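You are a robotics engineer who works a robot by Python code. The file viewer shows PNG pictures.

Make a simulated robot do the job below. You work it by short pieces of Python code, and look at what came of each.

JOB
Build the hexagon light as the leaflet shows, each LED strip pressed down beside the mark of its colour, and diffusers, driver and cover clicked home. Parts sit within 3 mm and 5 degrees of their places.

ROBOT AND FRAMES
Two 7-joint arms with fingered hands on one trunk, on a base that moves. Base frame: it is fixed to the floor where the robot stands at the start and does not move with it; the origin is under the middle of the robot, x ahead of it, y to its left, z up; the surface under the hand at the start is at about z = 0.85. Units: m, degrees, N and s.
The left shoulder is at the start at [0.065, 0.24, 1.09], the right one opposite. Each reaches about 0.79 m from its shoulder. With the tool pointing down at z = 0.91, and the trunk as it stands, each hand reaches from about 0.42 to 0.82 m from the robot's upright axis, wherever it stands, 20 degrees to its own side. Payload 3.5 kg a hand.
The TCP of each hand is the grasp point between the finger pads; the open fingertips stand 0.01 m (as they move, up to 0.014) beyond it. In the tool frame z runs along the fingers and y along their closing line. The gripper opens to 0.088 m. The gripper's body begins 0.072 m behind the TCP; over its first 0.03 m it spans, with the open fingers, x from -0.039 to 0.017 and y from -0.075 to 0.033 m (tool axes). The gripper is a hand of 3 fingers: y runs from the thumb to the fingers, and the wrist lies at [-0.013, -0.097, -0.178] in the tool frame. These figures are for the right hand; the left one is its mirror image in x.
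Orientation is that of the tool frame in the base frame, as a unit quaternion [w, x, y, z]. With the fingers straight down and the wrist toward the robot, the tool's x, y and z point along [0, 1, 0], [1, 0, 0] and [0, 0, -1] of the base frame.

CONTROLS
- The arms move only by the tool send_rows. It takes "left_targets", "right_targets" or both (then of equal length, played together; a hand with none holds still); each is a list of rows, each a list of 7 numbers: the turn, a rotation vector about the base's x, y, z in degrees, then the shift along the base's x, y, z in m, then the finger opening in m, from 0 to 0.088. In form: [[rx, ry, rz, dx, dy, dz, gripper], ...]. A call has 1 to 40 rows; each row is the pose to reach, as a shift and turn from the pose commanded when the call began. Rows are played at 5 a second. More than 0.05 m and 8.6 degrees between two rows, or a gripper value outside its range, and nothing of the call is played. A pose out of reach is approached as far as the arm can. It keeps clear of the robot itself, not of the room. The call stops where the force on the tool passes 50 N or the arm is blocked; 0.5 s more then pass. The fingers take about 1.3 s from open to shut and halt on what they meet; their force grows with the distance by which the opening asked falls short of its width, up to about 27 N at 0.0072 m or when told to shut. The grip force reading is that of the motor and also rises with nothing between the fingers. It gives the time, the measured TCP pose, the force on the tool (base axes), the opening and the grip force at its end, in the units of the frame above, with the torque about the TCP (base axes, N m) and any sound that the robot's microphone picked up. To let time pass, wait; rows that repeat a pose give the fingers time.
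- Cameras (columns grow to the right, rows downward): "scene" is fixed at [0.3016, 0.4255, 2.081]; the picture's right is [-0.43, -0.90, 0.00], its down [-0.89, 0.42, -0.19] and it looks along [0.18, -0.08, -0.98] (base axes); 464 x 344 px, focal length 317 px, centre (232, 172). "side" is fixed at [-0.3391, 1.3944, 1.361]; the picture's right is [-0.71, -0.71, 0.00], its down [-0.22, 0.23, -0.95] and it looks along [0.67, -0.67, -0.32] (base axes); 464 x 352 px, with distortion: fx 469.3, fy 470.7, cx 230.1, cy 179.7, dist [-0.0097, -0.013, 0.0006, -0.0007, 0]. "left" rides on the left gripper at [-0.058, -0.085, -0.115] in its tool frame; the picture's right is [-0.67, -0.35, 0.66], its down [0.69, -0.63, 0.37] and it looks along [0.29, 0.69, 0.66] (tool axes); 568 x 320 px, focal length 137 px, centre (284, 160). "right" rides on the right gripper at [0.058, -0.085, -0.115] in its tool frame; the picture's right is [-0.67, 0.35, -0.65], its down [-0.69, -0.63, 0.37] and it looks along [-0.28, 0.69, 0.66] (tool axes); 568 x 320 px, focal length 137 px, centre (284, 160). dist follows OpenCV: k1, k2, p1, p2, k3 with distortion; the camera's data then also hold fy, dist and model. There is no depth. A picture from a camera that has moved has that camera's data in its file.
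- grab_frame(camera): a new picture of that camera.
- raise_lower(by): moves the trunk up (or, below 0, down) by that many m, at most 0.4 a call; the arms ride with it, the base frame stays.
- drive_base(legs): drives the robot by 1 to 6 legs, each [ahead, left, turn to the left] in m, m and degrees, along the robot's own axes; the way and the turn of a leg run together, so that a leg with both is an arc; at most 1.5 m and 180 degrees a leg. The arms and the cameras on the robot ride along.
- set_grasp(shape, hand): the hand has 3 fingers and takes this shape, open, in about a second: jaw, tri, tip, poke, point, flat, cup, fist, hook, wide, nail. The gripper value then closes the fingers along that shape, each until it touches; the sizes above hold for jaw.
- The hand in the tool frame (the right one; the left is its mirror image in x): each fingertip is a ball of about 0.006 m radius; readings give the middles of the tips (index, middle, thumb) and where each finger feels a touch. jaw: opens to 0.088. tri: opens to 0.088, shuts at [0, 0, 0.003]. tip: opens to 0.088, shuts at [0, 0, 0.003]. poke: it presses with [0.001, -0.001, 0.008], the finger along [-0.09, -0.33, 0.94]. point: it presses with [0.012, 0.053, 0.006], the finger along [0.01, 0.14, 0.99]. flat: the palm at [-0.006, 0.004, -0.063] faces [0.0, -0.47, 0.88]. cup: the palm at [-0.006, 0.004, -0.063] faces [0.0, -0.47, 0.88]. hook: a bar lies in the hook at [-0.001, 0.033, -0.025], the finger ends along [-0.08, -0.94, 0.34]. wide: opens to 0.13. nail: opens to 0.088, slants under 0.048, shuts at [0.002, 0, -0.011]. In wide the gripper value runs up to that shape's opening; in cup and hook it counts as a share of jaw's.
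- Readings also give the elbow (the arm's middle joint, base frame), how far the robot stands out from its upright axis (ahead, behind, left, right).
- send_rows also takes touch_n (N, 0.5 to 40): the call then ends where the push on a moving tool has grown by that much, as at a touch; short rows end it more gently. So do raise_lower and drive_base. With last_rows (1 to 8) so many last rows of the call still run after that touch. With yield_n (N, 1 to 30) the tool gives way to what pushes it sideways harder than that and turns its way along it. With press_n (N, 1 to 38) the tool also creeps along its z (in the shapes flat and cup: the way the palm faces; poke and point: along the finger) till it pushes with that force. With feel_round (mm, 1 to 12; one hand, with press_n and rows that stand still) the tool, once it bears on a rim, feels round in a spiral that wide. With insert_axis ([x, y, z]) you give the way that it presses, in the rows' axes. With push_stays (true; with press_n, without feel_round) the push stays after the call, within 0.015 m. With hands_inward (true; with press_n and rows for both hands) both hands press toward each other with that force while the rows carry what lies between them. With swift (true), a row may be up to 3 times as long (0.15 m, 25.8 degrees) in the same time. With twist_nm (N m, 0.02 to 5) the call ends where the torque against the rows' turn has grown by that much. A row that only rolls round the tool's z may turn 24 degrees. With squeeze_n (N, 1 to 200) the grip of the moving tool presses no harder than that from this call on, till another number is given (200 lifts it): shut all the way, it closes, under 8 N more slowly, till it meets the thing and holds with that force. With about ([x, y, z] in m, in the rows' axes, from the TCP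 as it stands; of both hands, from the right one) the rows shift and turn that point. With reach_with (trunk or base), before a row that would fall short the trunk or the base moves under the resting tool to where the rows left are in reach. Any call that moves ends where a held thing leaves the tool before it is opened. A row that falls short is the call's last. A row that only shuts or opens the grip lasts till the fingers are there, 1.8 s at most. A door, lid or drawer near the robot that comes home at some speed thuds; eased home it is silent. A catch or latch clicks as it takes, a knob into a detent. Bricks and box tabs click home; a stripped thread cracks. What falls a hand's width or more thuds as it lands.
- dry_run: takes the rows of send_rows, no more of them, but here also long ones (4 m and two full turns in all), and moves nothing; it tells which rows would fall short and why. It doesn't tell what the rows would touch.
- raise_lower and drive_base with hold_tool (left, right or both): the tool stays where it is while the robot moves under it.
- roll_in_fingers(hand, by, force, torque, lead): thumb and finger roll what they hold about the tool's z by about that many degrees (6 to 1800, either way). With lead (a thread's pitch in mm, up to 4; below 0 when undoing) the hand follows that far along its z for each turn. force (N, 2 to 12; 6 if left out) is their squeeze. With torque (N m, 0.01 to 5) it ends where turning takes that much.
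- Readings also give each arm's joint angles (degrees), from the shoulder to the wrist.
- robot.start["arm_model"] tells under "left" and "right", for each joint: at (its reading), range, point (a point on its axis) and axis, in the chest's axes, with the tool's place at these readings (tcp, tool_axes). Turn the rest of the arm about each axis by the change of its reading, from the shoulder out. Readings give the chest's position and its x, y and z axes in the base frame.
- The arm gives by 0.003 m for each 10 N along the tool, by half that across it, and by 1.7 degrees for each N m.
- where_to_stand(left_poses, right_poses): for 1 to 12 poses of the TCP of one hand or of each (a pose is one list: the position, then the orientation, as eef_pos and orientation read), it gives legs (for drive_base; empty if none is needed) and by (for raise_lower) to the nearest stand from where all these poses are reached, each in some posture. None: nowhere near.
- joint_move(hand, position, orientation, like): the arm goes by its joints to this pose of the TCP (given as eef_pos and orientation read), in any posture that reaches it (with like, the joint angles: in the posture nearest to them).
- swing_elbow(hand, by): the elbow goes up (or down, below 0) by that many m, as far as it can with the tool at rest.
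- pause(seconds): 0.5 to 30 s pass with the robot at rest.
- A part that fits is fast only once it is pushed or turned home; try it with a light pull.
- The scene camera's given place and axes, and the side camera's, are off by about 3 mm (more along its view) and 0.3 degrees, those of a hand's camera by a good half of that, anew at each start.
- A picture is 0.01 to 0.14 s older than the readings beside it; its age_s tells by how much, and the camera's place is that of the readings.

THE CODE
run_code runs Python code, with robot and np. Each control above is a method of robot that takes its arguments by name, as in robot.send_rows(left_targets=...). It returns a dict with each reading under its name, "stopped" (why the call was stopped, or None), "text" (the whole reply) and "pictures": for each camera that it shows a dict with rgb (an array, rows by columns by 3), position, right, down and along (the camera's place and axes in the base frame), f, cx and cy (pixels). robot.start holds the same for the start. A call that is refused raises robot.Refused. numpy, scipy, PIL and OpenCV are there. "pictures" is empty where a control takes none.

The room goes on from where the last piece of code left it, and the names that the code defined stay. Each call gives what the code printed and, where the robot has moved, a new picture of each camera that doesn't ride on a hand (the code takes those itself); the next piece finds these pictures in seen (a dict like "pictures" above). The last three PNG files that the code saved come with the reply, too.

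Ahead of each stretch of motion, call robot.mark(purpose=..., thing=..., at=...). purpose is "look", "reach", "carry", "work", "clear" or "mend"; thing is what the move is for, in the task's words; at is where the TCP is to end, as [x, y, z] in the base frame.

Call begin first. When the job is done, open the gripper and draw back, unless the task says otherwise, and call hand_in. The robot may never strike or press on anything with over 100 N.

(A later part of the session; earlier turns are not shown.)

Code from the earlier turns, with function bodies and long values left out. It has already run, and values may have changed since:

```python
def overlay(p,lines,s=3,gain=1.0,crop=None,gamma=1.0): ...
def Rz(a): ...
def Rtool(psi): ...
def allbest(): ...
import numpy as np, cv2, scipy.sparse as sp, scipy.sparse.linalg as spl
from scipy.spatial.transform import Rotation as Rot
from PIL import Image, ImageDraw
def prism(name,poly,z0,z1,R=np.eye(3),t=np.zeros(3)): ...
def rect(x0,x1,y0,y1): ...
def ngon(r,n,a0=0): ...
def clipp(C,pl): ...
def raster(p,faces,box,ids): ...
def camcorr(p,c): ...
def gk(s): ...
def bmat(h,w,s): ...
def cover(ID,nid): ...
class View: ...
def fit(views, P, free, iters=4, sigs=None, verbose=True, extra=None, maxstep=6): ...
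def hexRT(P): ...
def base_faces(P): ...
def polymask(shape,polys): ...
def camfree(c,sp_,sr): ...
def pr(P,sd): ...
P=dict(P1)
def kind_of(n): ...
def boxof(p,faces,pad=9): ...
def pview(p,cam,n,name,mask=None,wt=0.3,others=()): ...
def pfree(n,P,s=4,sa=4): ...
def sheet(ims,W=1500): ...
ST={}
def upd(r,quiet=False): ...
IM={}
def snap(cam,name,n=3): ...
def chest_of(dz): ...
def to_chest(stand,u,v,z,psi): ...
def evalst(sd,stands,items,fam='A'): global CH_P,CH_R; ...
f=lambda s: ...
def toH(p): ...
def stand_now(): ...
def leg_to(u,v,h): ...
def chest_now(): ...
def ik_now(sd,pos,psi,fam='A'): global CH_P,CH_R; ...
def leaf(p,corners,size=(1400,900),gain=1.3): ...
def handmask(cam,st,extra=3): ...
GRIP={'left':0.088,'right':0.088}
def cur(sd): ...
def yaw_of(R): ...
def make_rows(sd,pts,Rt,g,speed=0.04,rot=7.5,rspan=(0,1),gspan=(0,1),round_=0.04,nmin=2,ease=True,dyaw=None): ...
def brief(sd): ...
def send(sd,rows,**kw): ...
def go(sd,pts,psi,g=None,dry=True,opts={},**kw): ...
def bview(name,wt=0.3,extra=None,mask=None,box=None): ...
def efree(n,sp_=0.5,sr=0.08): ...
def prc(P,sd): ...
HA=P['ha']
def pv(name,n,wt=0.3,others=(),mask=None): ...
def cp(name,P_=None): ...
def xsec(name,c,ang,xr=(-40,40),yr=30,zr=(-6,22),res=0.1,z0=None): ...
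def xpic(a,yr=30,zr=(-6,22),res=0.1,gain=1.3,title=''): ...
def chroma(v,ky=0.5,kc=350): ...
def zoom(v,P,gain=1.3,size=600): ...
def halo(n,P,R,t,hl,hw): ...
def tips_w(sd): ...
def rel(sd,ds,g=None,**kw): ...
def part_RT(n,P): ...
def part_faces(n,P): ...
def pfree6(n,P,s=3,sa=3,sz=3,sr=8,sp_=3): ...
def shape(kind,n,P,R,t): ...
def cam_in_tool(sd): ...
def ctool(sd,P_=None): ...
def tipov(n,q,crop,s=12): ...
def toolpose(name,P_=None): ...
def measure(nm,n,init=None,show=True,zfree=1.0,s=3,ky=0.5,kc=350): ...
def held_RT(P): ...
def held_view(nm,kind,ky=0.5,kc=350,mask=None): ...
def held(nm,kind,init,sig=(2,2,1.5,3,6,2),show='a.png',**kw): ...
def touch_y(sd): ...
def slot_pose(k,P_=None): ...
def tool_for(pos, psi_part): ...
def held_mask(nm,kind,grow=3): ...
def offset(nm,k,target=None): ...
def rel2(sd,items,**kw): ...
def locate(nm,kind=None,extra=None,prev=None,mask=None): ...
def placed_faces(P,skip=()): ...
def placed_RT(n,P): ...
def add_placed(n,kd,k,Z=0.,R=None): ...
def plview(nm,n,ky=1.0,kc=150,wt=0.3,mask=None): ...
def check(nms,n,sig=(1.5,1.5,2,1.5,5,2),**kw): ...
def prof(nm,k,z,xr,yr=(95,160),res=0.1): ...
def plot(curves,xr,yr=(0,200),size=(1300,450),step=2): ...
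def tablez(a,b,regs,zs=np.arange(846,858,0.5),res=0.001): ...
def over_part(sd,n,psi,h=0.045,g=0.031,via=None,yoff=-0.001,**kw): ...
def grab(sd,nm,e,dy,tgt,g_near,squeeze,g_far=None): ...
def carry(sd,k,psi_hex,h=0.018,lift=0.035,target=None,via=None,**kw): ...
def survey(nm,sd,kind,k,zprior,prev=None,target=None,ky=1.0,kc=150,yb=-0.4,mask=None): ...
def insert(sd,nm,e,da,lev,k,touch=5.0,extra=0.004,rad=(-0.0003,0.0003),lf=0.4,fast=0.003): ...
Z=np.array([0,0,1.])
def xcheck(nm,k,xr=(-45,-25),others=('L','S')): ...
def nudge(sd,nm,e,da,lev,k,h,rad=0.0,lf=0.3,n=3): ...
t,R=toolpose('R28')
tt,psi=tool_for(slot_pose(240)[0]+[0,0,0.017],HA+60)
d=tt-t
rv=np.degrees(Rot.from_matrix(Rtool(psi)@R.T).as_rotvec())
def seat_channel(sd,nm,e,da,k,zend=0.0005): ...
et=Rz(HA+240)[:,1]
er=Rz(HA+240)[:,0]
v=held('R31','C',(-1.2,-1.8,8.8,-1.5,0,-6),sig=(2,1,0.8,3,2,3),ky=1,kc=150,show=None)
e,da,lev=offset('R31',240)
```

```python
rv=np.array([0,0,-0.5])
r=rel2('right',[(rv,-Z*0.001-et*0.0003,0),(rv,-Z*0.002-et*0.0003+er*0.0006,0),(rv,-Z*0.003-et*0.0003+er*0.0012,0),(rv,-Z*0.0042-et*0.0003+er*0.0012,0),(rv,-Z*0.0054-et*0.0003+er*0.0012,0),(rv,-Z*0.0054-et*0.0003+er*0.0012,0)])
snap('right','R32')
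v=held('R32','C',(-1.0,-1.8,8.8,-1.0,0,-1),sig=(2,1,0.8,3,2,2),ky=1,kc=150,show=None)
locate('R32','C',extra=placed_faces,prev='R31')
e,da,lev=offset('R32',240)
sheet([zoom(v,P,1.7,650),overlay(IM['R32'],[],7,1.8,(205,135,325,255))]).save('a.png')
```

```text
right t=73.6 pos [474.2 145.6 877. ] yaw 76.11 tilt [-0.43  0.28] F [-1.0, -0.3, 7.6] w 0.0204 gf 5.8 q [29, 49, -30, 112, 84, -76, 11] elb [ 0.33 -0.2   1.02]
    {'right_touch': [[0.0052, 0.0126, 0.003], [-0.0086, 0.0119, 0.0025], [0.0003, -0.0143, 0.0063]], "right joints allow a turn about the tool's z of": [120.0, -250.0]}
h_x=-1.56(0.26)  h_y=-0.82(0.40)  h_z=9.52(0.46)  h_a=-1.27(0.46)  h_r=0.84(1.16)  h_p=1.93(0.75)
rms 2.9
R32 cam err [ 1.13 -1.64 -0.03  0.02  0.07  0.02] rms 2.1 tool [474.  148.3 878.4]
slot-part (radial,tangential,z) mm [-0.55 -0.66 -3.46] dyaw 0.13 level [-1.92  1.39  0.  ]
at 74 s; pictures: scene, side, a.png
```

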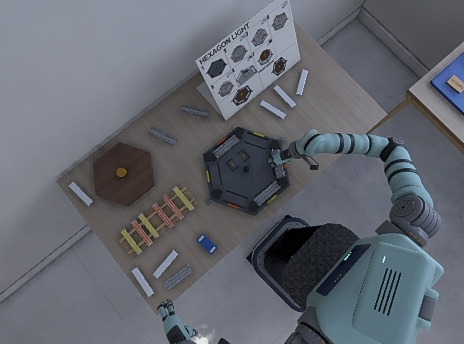

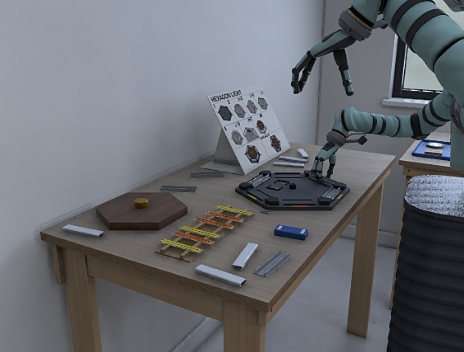

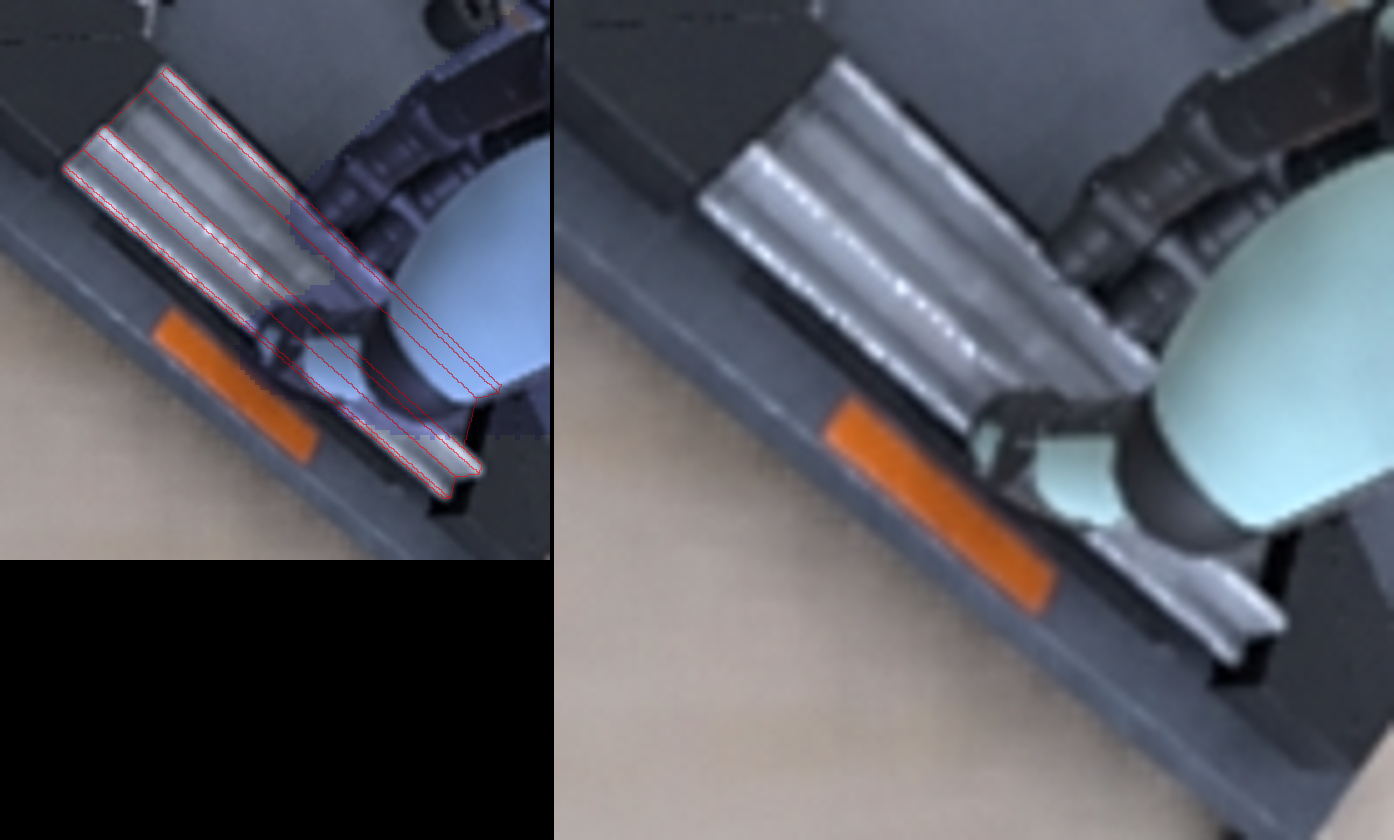

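```python
r=rel('right',[Z*0.0025,Z*0.003-er*0.001,Z*0.003-er*0.0019,Z*0.002-er*0.0019,Z*0.0005-er*0.0019,-Z*0.001-er*0.0017,-Z*0.0015-er*0.0013,-Z*0.0015-er*0.0013])
snap('right','R33')
v=held('R33','C',(-1.0,-1.8,8.8,-1.0,0,0),sig=(2,1,0.8,3,2,1),ky=1,kc=150,show=None)
locate('R33','C',extra=placed_faces,prev='R32')
e,da,lev=offset('R33',240)
sheet([zoom(v,P,1.7,650),overlay(IM['R33'],[],7,1.8,(205,135,325,255))]).save('a.png')
```

```text
right t=75.3 pos [476.8 146.9 876.6] yaw 76.11 tilt [-0.54  0.3 ] F [-0.5, -1.6, 11.2] w 0.0197 gf 6.0 q [30, 49, -31, 111, 84, -76, 11] elb [ 0.33 -0.2   1.02]
    {'right_touch': [[0.0066, 0.0123, 0.0043], [-0.0092, 0.0103, 0.003], [0.0013, -0.0176, 0.0071]], "right joints allow a turn about the tool's z of": [120.0, -250.0]}
h_x=-1.67(0.28)  h_y=-1.40(0.38)  h_z=9.61(0.45)  h_a=-1.59(0.41)  h_r=0.49(1.10)  h_p=1.15(0.62)
rms 3.1
R33 cam err [ 1.21 -2.2   0.65  0.03  0.02 -0.09] rms 2.2 tool [474.6 149.7 878. ]
slot-part (radial,tangential,z) mm [ 0.28 -0.93 -2.93] dyaw 0.46 level [-1.13  1.15  0.  ]
at 75 s; pictures: scene, side, a.png
```

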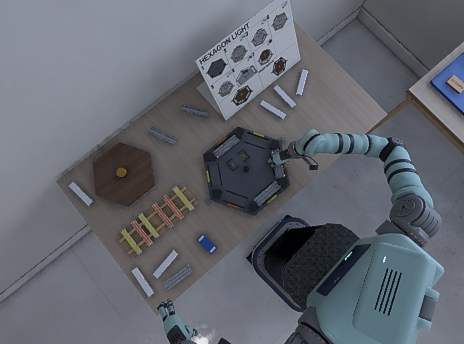

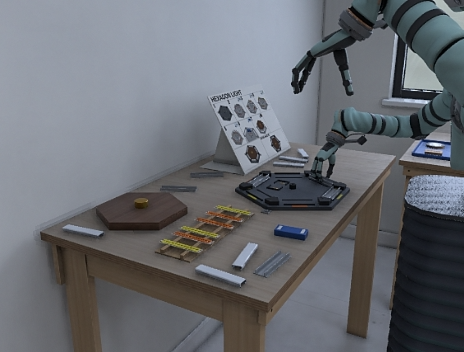

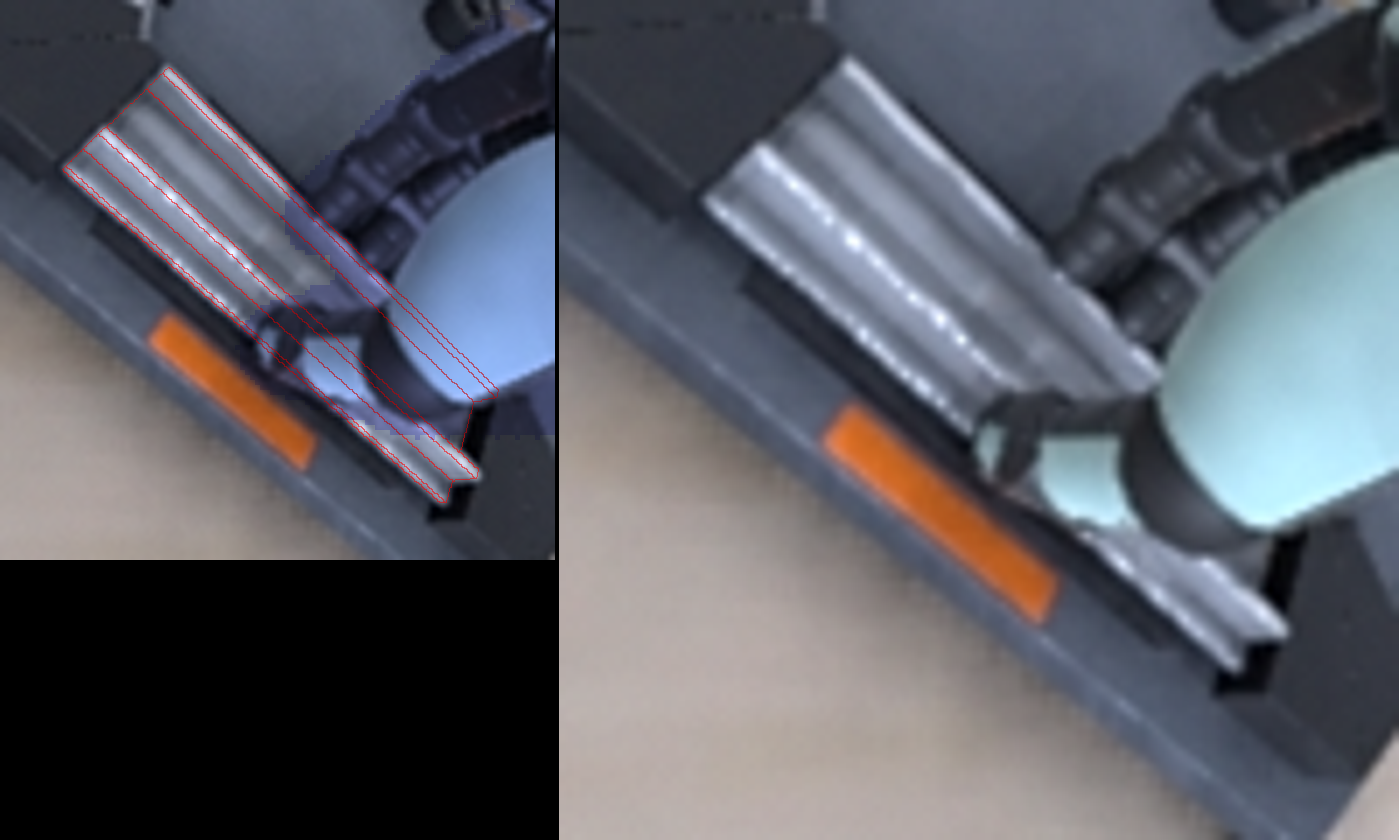

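```python
def edges(nm,k,z,spans=((-54,-47),(-42,-28),(28,42),(47,54)),yr=(95,160)):
    cv=[]
    for xr in spans:
        rs,c,cpos=prof(nm,k,z,xr,yr); cv.append((rs,c.mean(1),nm+str(xr)+str(np.round(cpos))))
    return plot(cv,yr,size=(1204,300))
snap('side','D33');snap('scene','S33')
for i in range(6): P['D33e%d'%i]=P['D21e%d'%i];P['S33e%d'%i]=P['S21e%d'%i]
sheet([edges('R33',240,6.8),edges('R32',240,6.8),overlay(IM['D33'],[],14,1.9,(298,150,355,200))],1300).save('a.png')
```

```text
at 75 s; pictures: a.png
```

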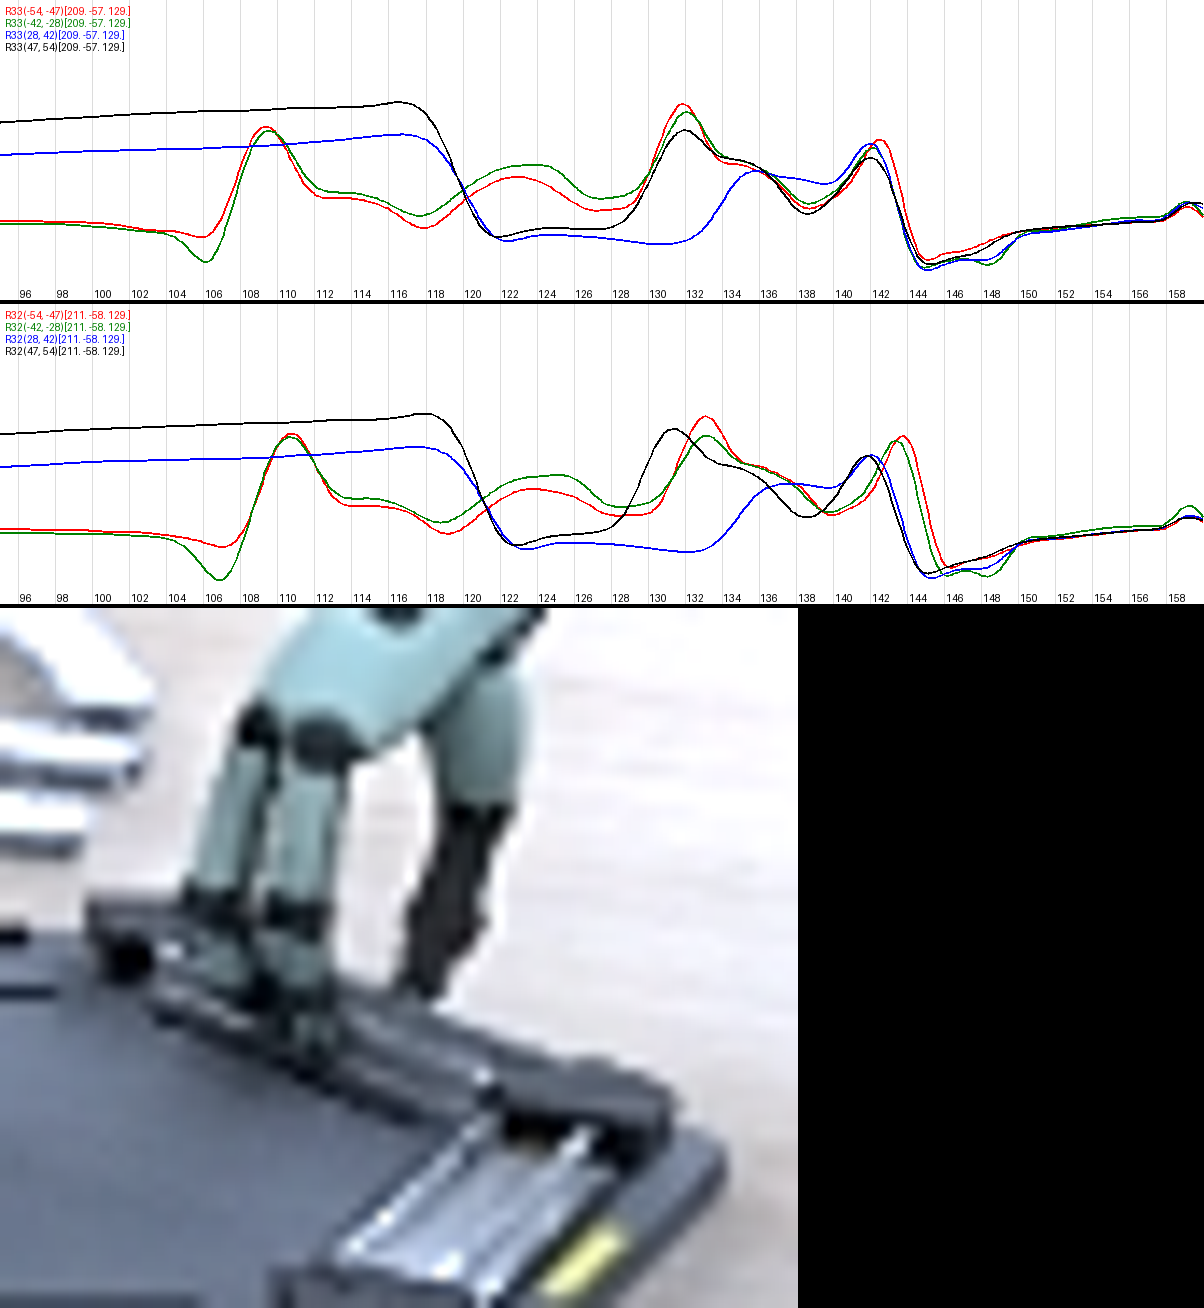

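```python
r=rel('right',[Z*0.003,Z*0.005,Z*0.005-er*0.0008,Z*0.0045-er*0.0008,Z*0.0045-er*0.0008])
snap('right','R34')
v=held('R34','C',(-1.0,-1.8,8.8,-1.0,0,0),sig=(2,1,0.5,3,2,1),ky=1,kc=150,show=None)
locate('R34','C',extra=placed_faces,prev='R33')
e,da,lev=offset('R34',240)
sheet([edges('R34',240,6.8),overlay(IM['R34'],[],6,1.8,(205,135,325,255))],1300).save('a.png')
```

```text
right t=76.4 pos [477.  147.  876.9] yaw 76.11 tilt [-0.31  0.27] F [-1.4, 0.6, 0.8] w 0.0197 gf 6.0 q [30, 49, -31, 112, 84, -76, 11] elb [ 0.33 -0.2   1.02]
    {'right_touch': [[0.0058, 0.0121, 0.0037], [-0.0089, 0.0115, 0.0032], [0.0004, -0.013, 0.0027]], "right joints allow a turn about the tool's z of": [120.0, -250.0]}
h_x=-1.27(0.29)  h_y=-1.63(0.33)  h_z=9.24(0.37)  h_a=-1.57(0.40)  h_r=0.29(1.11)  h_p=0.80(0.61)
rms 3.1
R34 cam err [ 2.08 -2.75  0.8   0.09 -0.04 -0.04] rms 2.2 tool [474.8 149.8 878.2]
slot-part (radial,tangential,z) mm [ 0.3  -0.69 -3.54] dyaw 0.45 level [-0.77  0.75  0.  ]
at 76 s; pictures: scene, side, a.png
```

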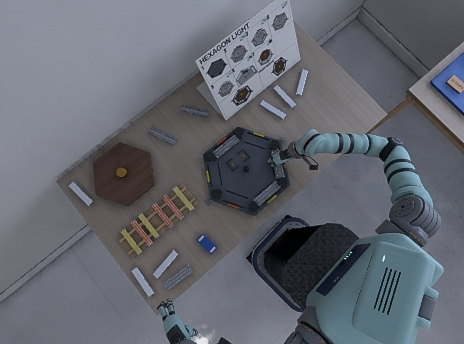

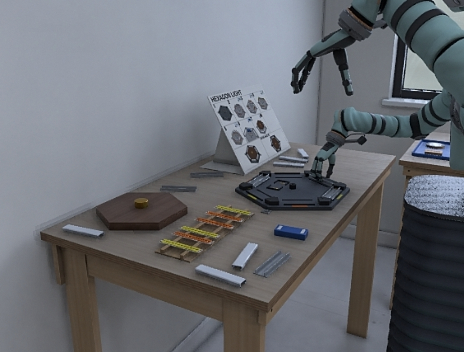

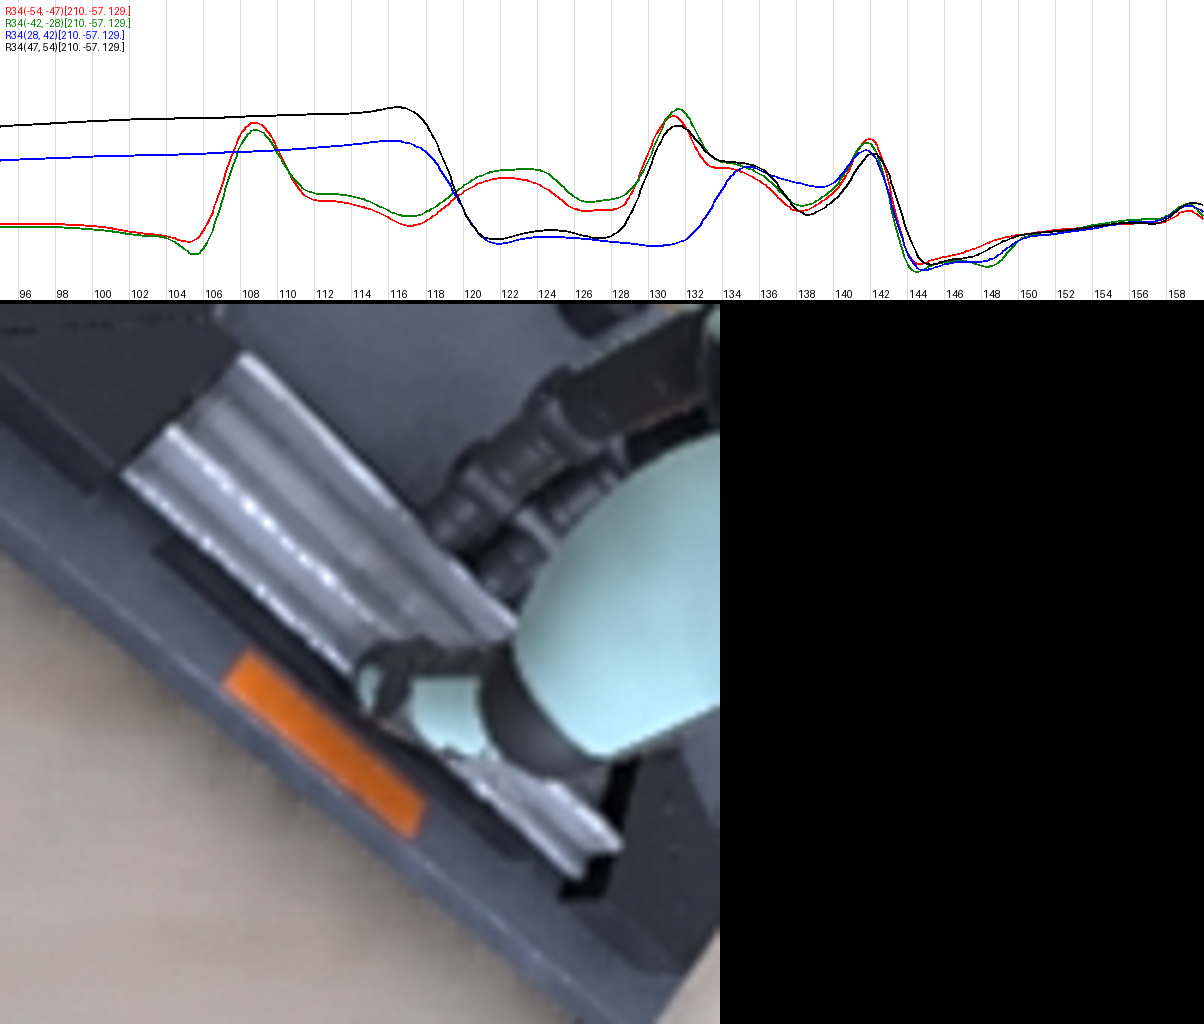

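```python
b=-et*0.0005
r=rel('right',[b-er*0.0016+Z*0.0005,b-er*0.0016+Z*0.0005,b-er*0.0016-Z*0.001,b-er*0.0016-Z*0.0025,b-er*0.0016-Z*0.0025])
snap('right','R35')
v=held('R35','C',(-1.0,-1.8,8.8,-1.0,0,0),sig=(2,1,0.5,3,2,1),ky=1,kc=150,show=None)
locate('R35','C',extra=placed_faces,prev='R34')
e,da,lev=offset('R35',240)
sheet([edges('R35',240,3.8),overlay(IM['R35'],[],6,1.8,(205,135,325,255))],1300).save('a.png')
```

```text
right t=77.5 pos [476.5 148.8 874.7] yaw 76.11 tilt [-0.31  0.27] F [0.4, 1.0, 1.4] w 0.0201 gf 6.4 q [30, 49, -31, 111, 83, -76, 11] elb [ 0.33 -0.2   1.02]
    {'right_touch': [[0.0056, 0.0121, 0.0052], [-0.009, 0.0103, 0.0029], [0.0003, -0.0153, 0.0036]], "right joints allow a turn about the tool's z of": [120.0, -250.0]}
h_x=-1.41(0.29)  h_y=-1.81(0.35)  h_z=9.10(0.37)  h_a=-1.02(0.43)  h_r=-0.23(1.14)  h_p=1.08(0.65)
rms 3.3
R35 cam err [ 0.95 -1.39 -0.26 -0.08  0.05 -0.06] rms 2.3 tool [475.  151.6 877. ]
slot-part (radial,tangential,z) mm [ 1.9  -0.56 -2.49] dyaw -0.16 level [-0.99  0.23  0.  ]
at 78 s; pictures: scene, side, a.png
```

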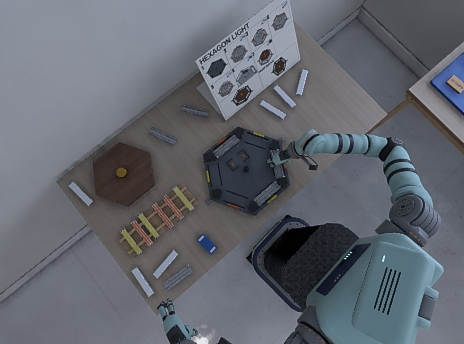

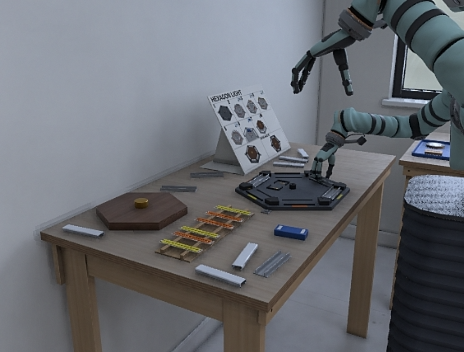

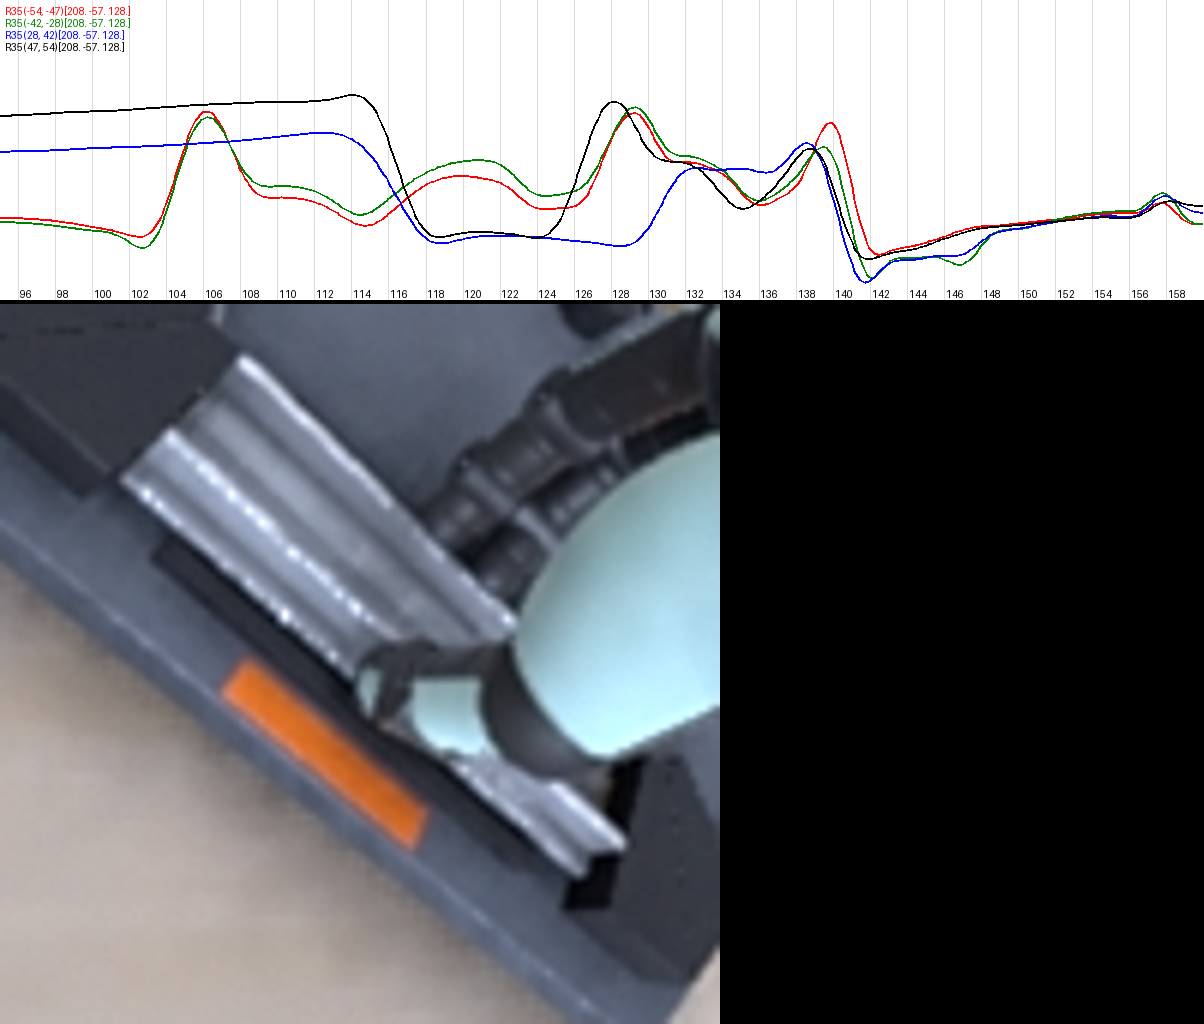

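```python
r=rel('right',[-Z*0.0012,-Z*0.0015,-Z*0.0015+er*0.0012,-Z*0.0015+er*0.0024,-Z*0.0015+er*0.0032,-Z*0.002+er*0.0032,-Z*0.002+er*0.0032])
snap('right','R36')
v=held('R36','C',(-1.0,-1.8,8.8,-1.0,0,0),sig=(2,1,0.5,3,2,1),ky=1,kc=150,show=None)
locate('R36','C',extra=placed_faces,prev='R35')
e,da,lev=offset('R36',240)
sheet([edges('R36',240,1.8),overlay(IM['R36'],[],6,1.8,(205,135,325,255))],1300).save('a.png')
```

```text
right t=79.0 pos [475.1 147.4 874.4] yaw 75.99 tilt [-0.33  0.16] F [1.9, 4.4, 8.6] w 0.0204 gf 6.2 q [29, 48, -30, 112, 83, -77, 10] elb [ 0.33 -0.2   1.02]
    {'right_touch': [[0.0059, 0.0139, 0.0052], [-0.0088, 0.0123, 0.0021], [-0.0002, -0.0164, 0.0057]], "right joints allow a turn about the tool's z of": [120.0, -250.0]}
h_x=-1.35(0.32)  h_y=-1.73(0.37)  h_z=8.76(0.38)  h_a=-0.59(0.48)  h_r=0.89(1.04)  h_p=0.36(0.69)
rms 3.3
R36 cam err [ 1.43 -1.59  1.08  0.02 -0.04  0.06] rms 2.2 tool [474.7 150.6 876.3]
slot-part (radial,tangential,z) mm [ 0.93 -0.46 -2.1 ] dyaw -0.48 level [-0.34  1.35  0.  ]
at 79 s; pictures: scene, side, a.png
```

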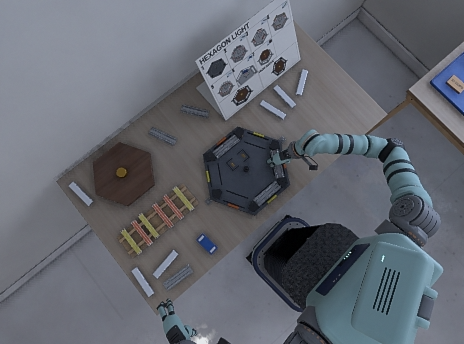

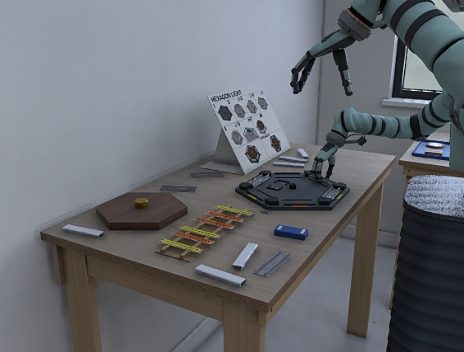

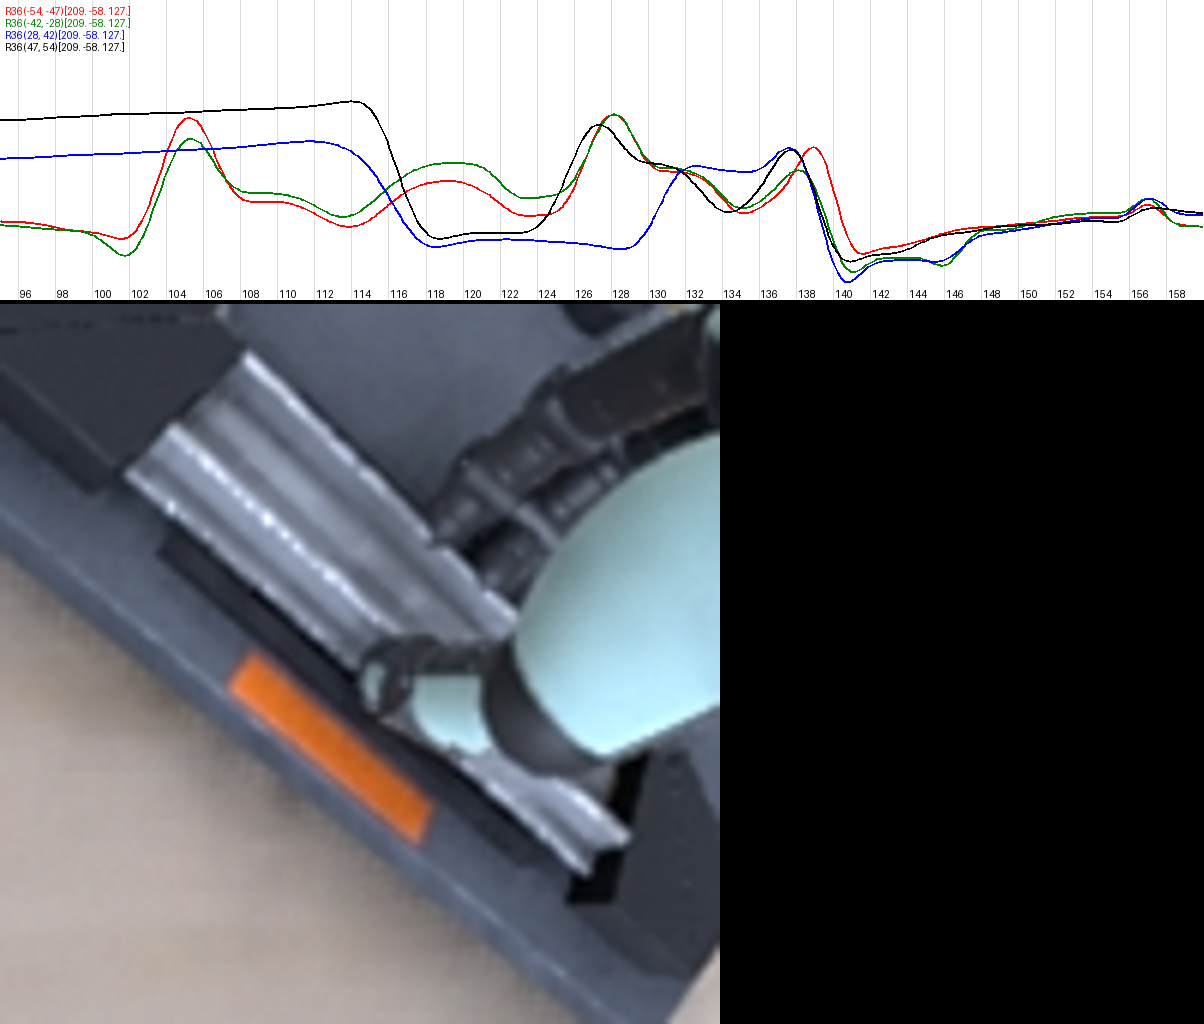

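```python
robot.mark(purpose='work',thing='channel',at=[0.473,0.145,0.878])
r=rel('right',[Z*0.002,Z*0.0042+er*0.001,Z*0.0042+er*0.0025,Z*0.0042+er*0.004,Z*0.0042+er*0.004],g=[0.027]*5)
print(ST['right_fingertips'])
snap('right','R37'); add_placed('c240','C',240)
locate('R37',extra=placed_faces,prev='R36')
sheet([edges('R37',240,1.8),overlay(IM['R37'],[],6,1.8,(205,135,325,255))],1300).save('a.png')
Ph,vs=check(['R37'],'c240',sig=(1.5,1.5,0.1,1.5,0.3,0.1))
```

```text
right t=80.2 pos [474.1 143.3 876.2] yaw 76.11 tilt [-0.31  0.27] F [1.0, 1.8, 0.3] w 0.0291 gf 0.1 q [28, 49, -30, 112, 84, -77, 10] elb [ 0.33 -0.21  1.02]
    {'right_touch': [[0.0059, 0.0153, 0.0042], [-0.0095, 0.0144, 0.0042], None], "right joints allow a turn about the tool's z of": [120.0, -250.0]}
[[0.0057, 0.0201, 0.0025], [-0.0091, 0.0199, 0.0033], [-0.0002, -0.0189, 0.0017]]
R37 cam err [ 0.63 -0.5   1.02 -0.02  0.05  0.03] rms 2.5 tool [472.7 145.6 877.4]
c240_x=-0.22(0.25)  c240_y=0.36(0.44)  c240_z=0.02(0.10)  c240_a=-0.45(0.30)  c240_r=0.03(0.30)  c240_p=-0.00(0.10)
at 80 s; pictures: scene, side, a.png
```

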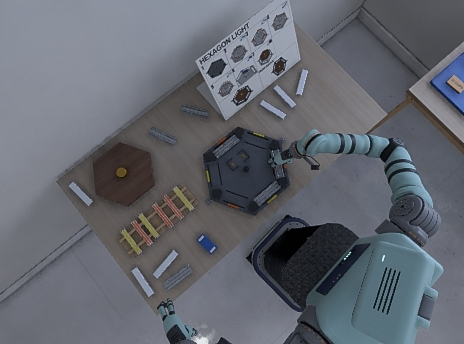

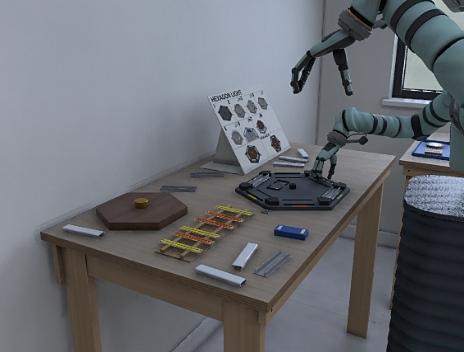

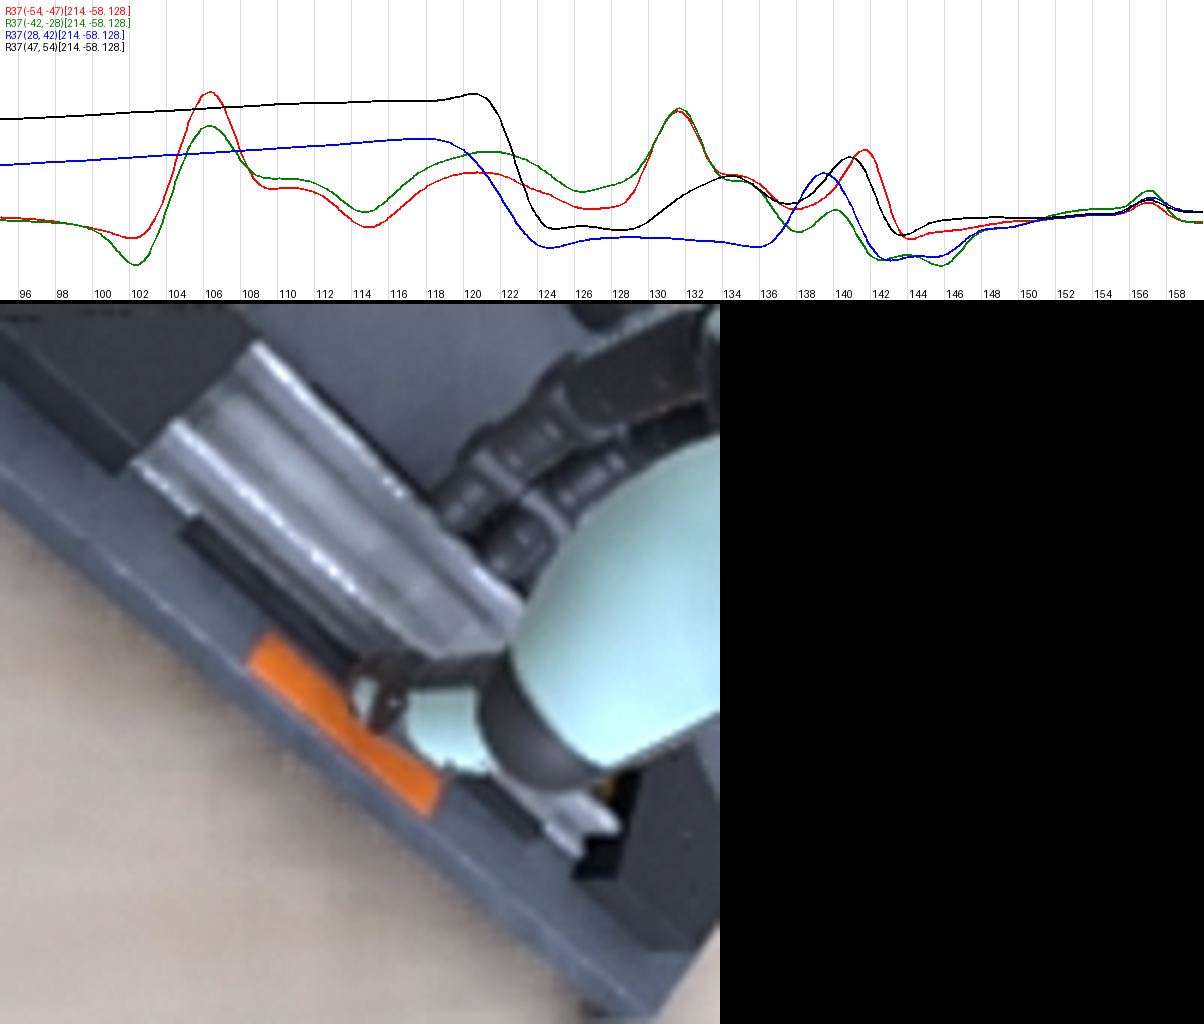

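```python
robot.mark(purpose='clear',thing='channel',at=[0.474,0.148,0.905])
r=rel('right',[-er*0.0025,-er*0.003+Z*0.005,-er*0.003+Z*0.016,-er*0.003+Z*0.028])
snap('right','R38');snap('scene','S38');snap('side','D38')
for i in range(6): P['D38e%d'%i]=P['D21e%d'%i];P['S38e%d'%i]=P['S21e%d'%i]
locate('R38',extra=placed_faces,prev='R37')
Ph,vs=check(['R38'],'c240',sig=(1.5,1.5,0.1,1.5,0.3,0.1))
def xs_sheet(items,prof_extra=None):
    ims=[]
    for nm,k,xr in items:
        c=slot_pose(k)[0]*1000; a=xsec(nm,c,HA+k+90,xr=xr,z0=P['zp'],zr=(-2,19))
        cpos=prof(nm,k,0,xr)[2]
        im=xpic(a,zr=(-2,19),gain=1.8,title='%s k=%d cam %s (left = inward)'%(nm,k,np.round(cpos))); d=ImageDraw.Draw(im)
        for pl in [[(18.1,0),(18.1,2),(22.3,2),(22.3,0)],[(-18.2,0),(-18.2,5),(-22.3,5),(-22.3,0)],[(17.5,0),(17.5,1.8),(12,1.8),(12,9.3),(10,9.3),(10,1.8),(-10,1.8),(-10,9.3),(-12,9.3),(-12,1.8),(-17.5,1.8),(-17.5,0)]]+(prof_extra or []):
            d.line([((30-y)*10,(19-z)*10) for y,z in pl],fill='red')
        ims.append(im)
    return sheet(ims,1300)
sheet([edges('R38',240,1.8),edges('R21',180,1.8),xs_sheet([('R38',240,(-45,-25)),('R21',180,(-45,-25)),('S38',240,(-45,-15)),('S38',180,(-45,45)),('R38',180,(25,50)),('R21',240,(-50,-25))])],1300).save('a.png')
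```

```text
right t=81.5 pos [475.3 143.9 904.3] yaw 76.11 tilt [-0.31  0.27] F [0.4, 0.2, 0.3] w 0.0256 gf 0.1 q [32, 51, -29, 114, 87, -79, 14] elb [ 0.34 -0.21  1.03]
    {"right joints allow a turn about the tool's z of": [120.0, -250.0]}
R38 cam err [ 0.26 -2.23  1.24 -0.   -0.01 -0.08] rms 2.5 tool [474.2 147.4 905. ]
c240_x=0.54(0.24)  c240_y=-0.15(0.43)  c240_z=-0.00(0.10)  c240_a=0.00(0.30)  c240_r=0.02(0.30)  c240_p=-0.01(0.10)
at 81 s; pictures: scene, side, a.png
```

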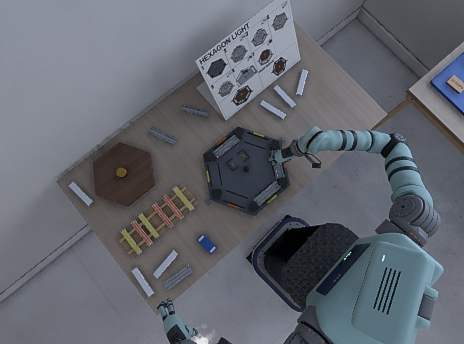

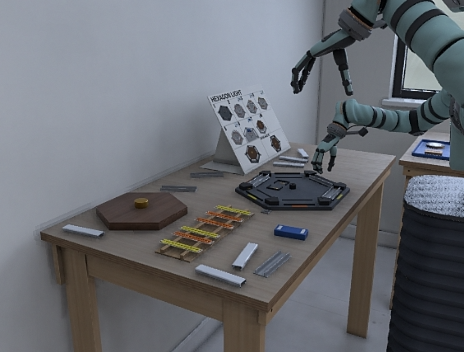

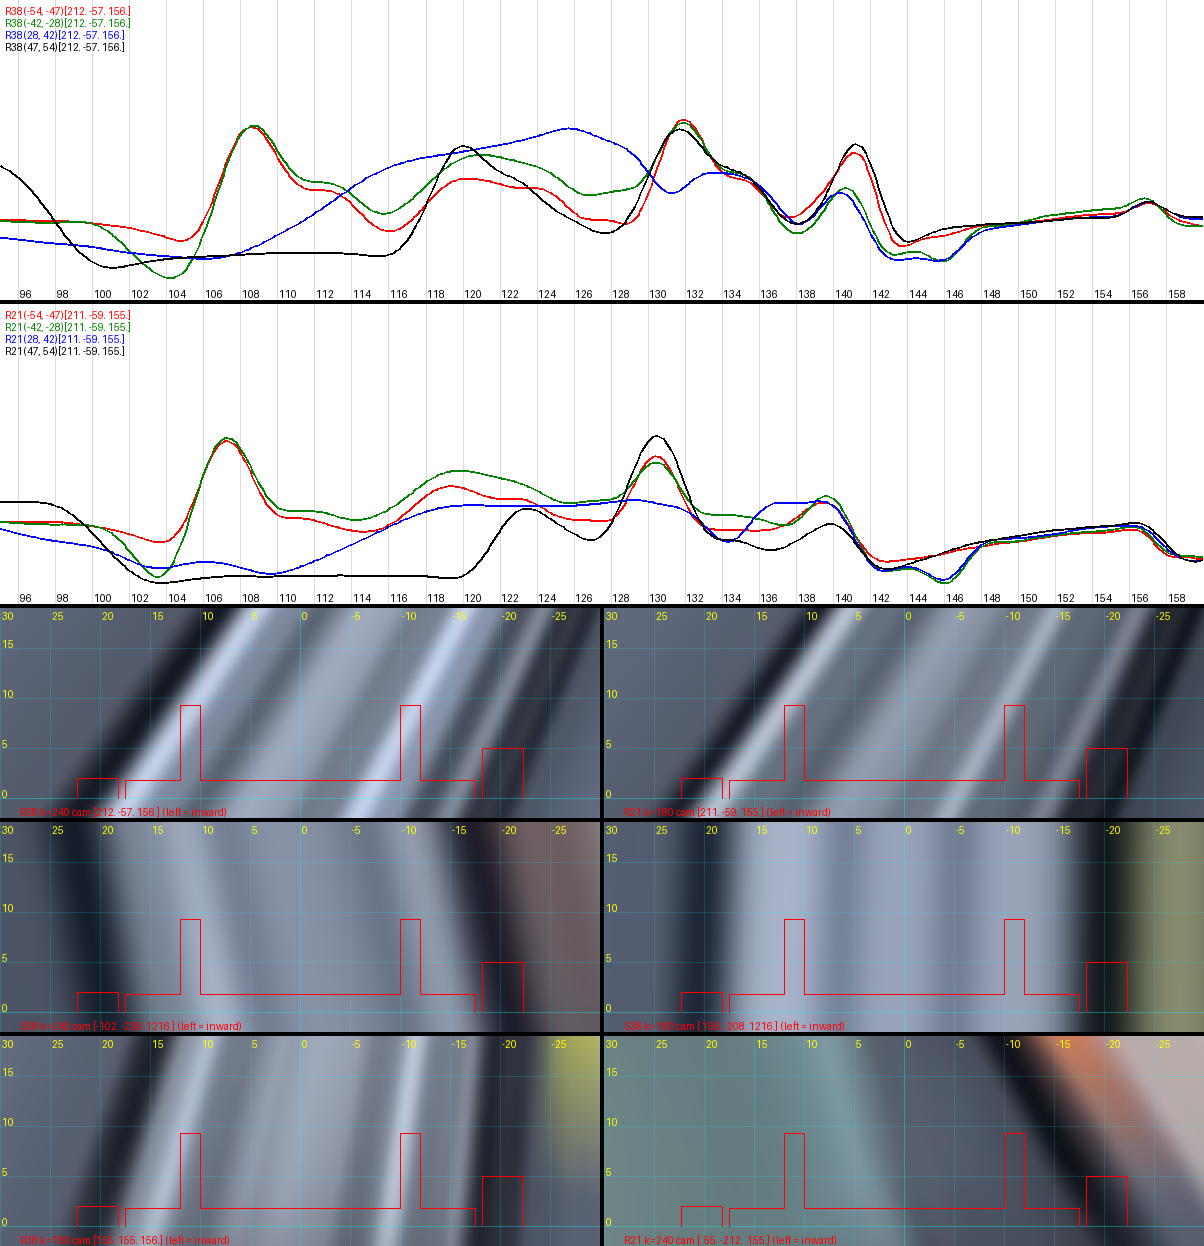

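```python
P['c240_x']=0.55;P['c180_x']=-0.7
def rob2base(x,y,z):
    X,Y,h=ST['robot x, y, heading']; return Rz(h)@np.array([x,y,z])+[X,Y,0]
def pad(rows,n): return rows+[rows[-1]]*(n-len(rows))
def send2(L,R,**kw):
    n=max(len(L),len(R)); L=pad(L,n);R=pad(R,n)
    d=robot.dry_run(left_targets=L,right_targets=R)
    if 'every row is in reach' not in d['text']: raise RuntimeError(d['text'])
    r=upd(robot.send_rows(left_targets=L,right_targets=R,**kw)); GRIP['left']=L[-1][6];GRIP['right']=R[-1][6]; brief('left');brief('right'); return r
pk=rob2base(0.38,-0.34,1.08); p,_=cur('right'); hd=ST['robot x, y, heading'][2]
RR=make_rows('right',[p+[0,0,0.07],pk],Rtool(hd+10),0.031,rspan=(0.1,1))
psi=P['C6_a']-90; c=np.array([P['C6_x'],P['C6_y'],P['zt']])*1e-3+0.0015*Rtool(psi)[:,1]
LL=make_rows('left',[c+[0,0,0.13],c+[0,0,0.045]],Rtool(psi),0.031,gspan=(0,0.8))
print(len(RR),len(LL),ik_now('left',c+[0,0,0.01],psi))
robot.mark(purpose='reach',thing='channel',at=[0.2495,0.671,0.862])
r=send2(LL,RR)
snap('left','L39')
overlay(IM['L39'],[],2.5,1.2).save('b.png')
Pz,e,dy=measure('L39','C6',ky=0.7,kc=300)
```

```text
9 11 (np.float64(46.48559516867331), array([ -2.58059994,  56.67331119,   2.02624868, 113.00960322,
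        71.00842389, -70.59598557,  28.68147599]), np.float64(65.0))
left t=84.7 pos [250.3 670.2 900.5] yaw 10.55 tilt [-0.04 -0.41] F [1.0, -0.2, -0.2] w 0.0298 gf 0.1 q [-3, 76, -5, 117, 73, -57, 38] elb [-0.13  0.67  1.12]
right t=84.7 pos [ 474.5  -37.5 1080.5] yaw 30.25 tilt [-0.04  0.16] F [-0.2, -0.7, 0.0] w 0.0285 gf 0.0 q [0, 88, 22, 133, 104, -84, 59] elb [ 0.25 -0.33  1.19]
C6_x=247.66(0.33)  C6_y=672.39(0.26)  C6_a=100.86(0.25)  C6_z=-0.66(0.58)
L39 tool [249.2 671.2 900.5] part in tool [ 1.6 -1.6 46.7] dyaw 0.16 rms 2.3
at 85 s; pictures: scene, side, b.png, a.png
```

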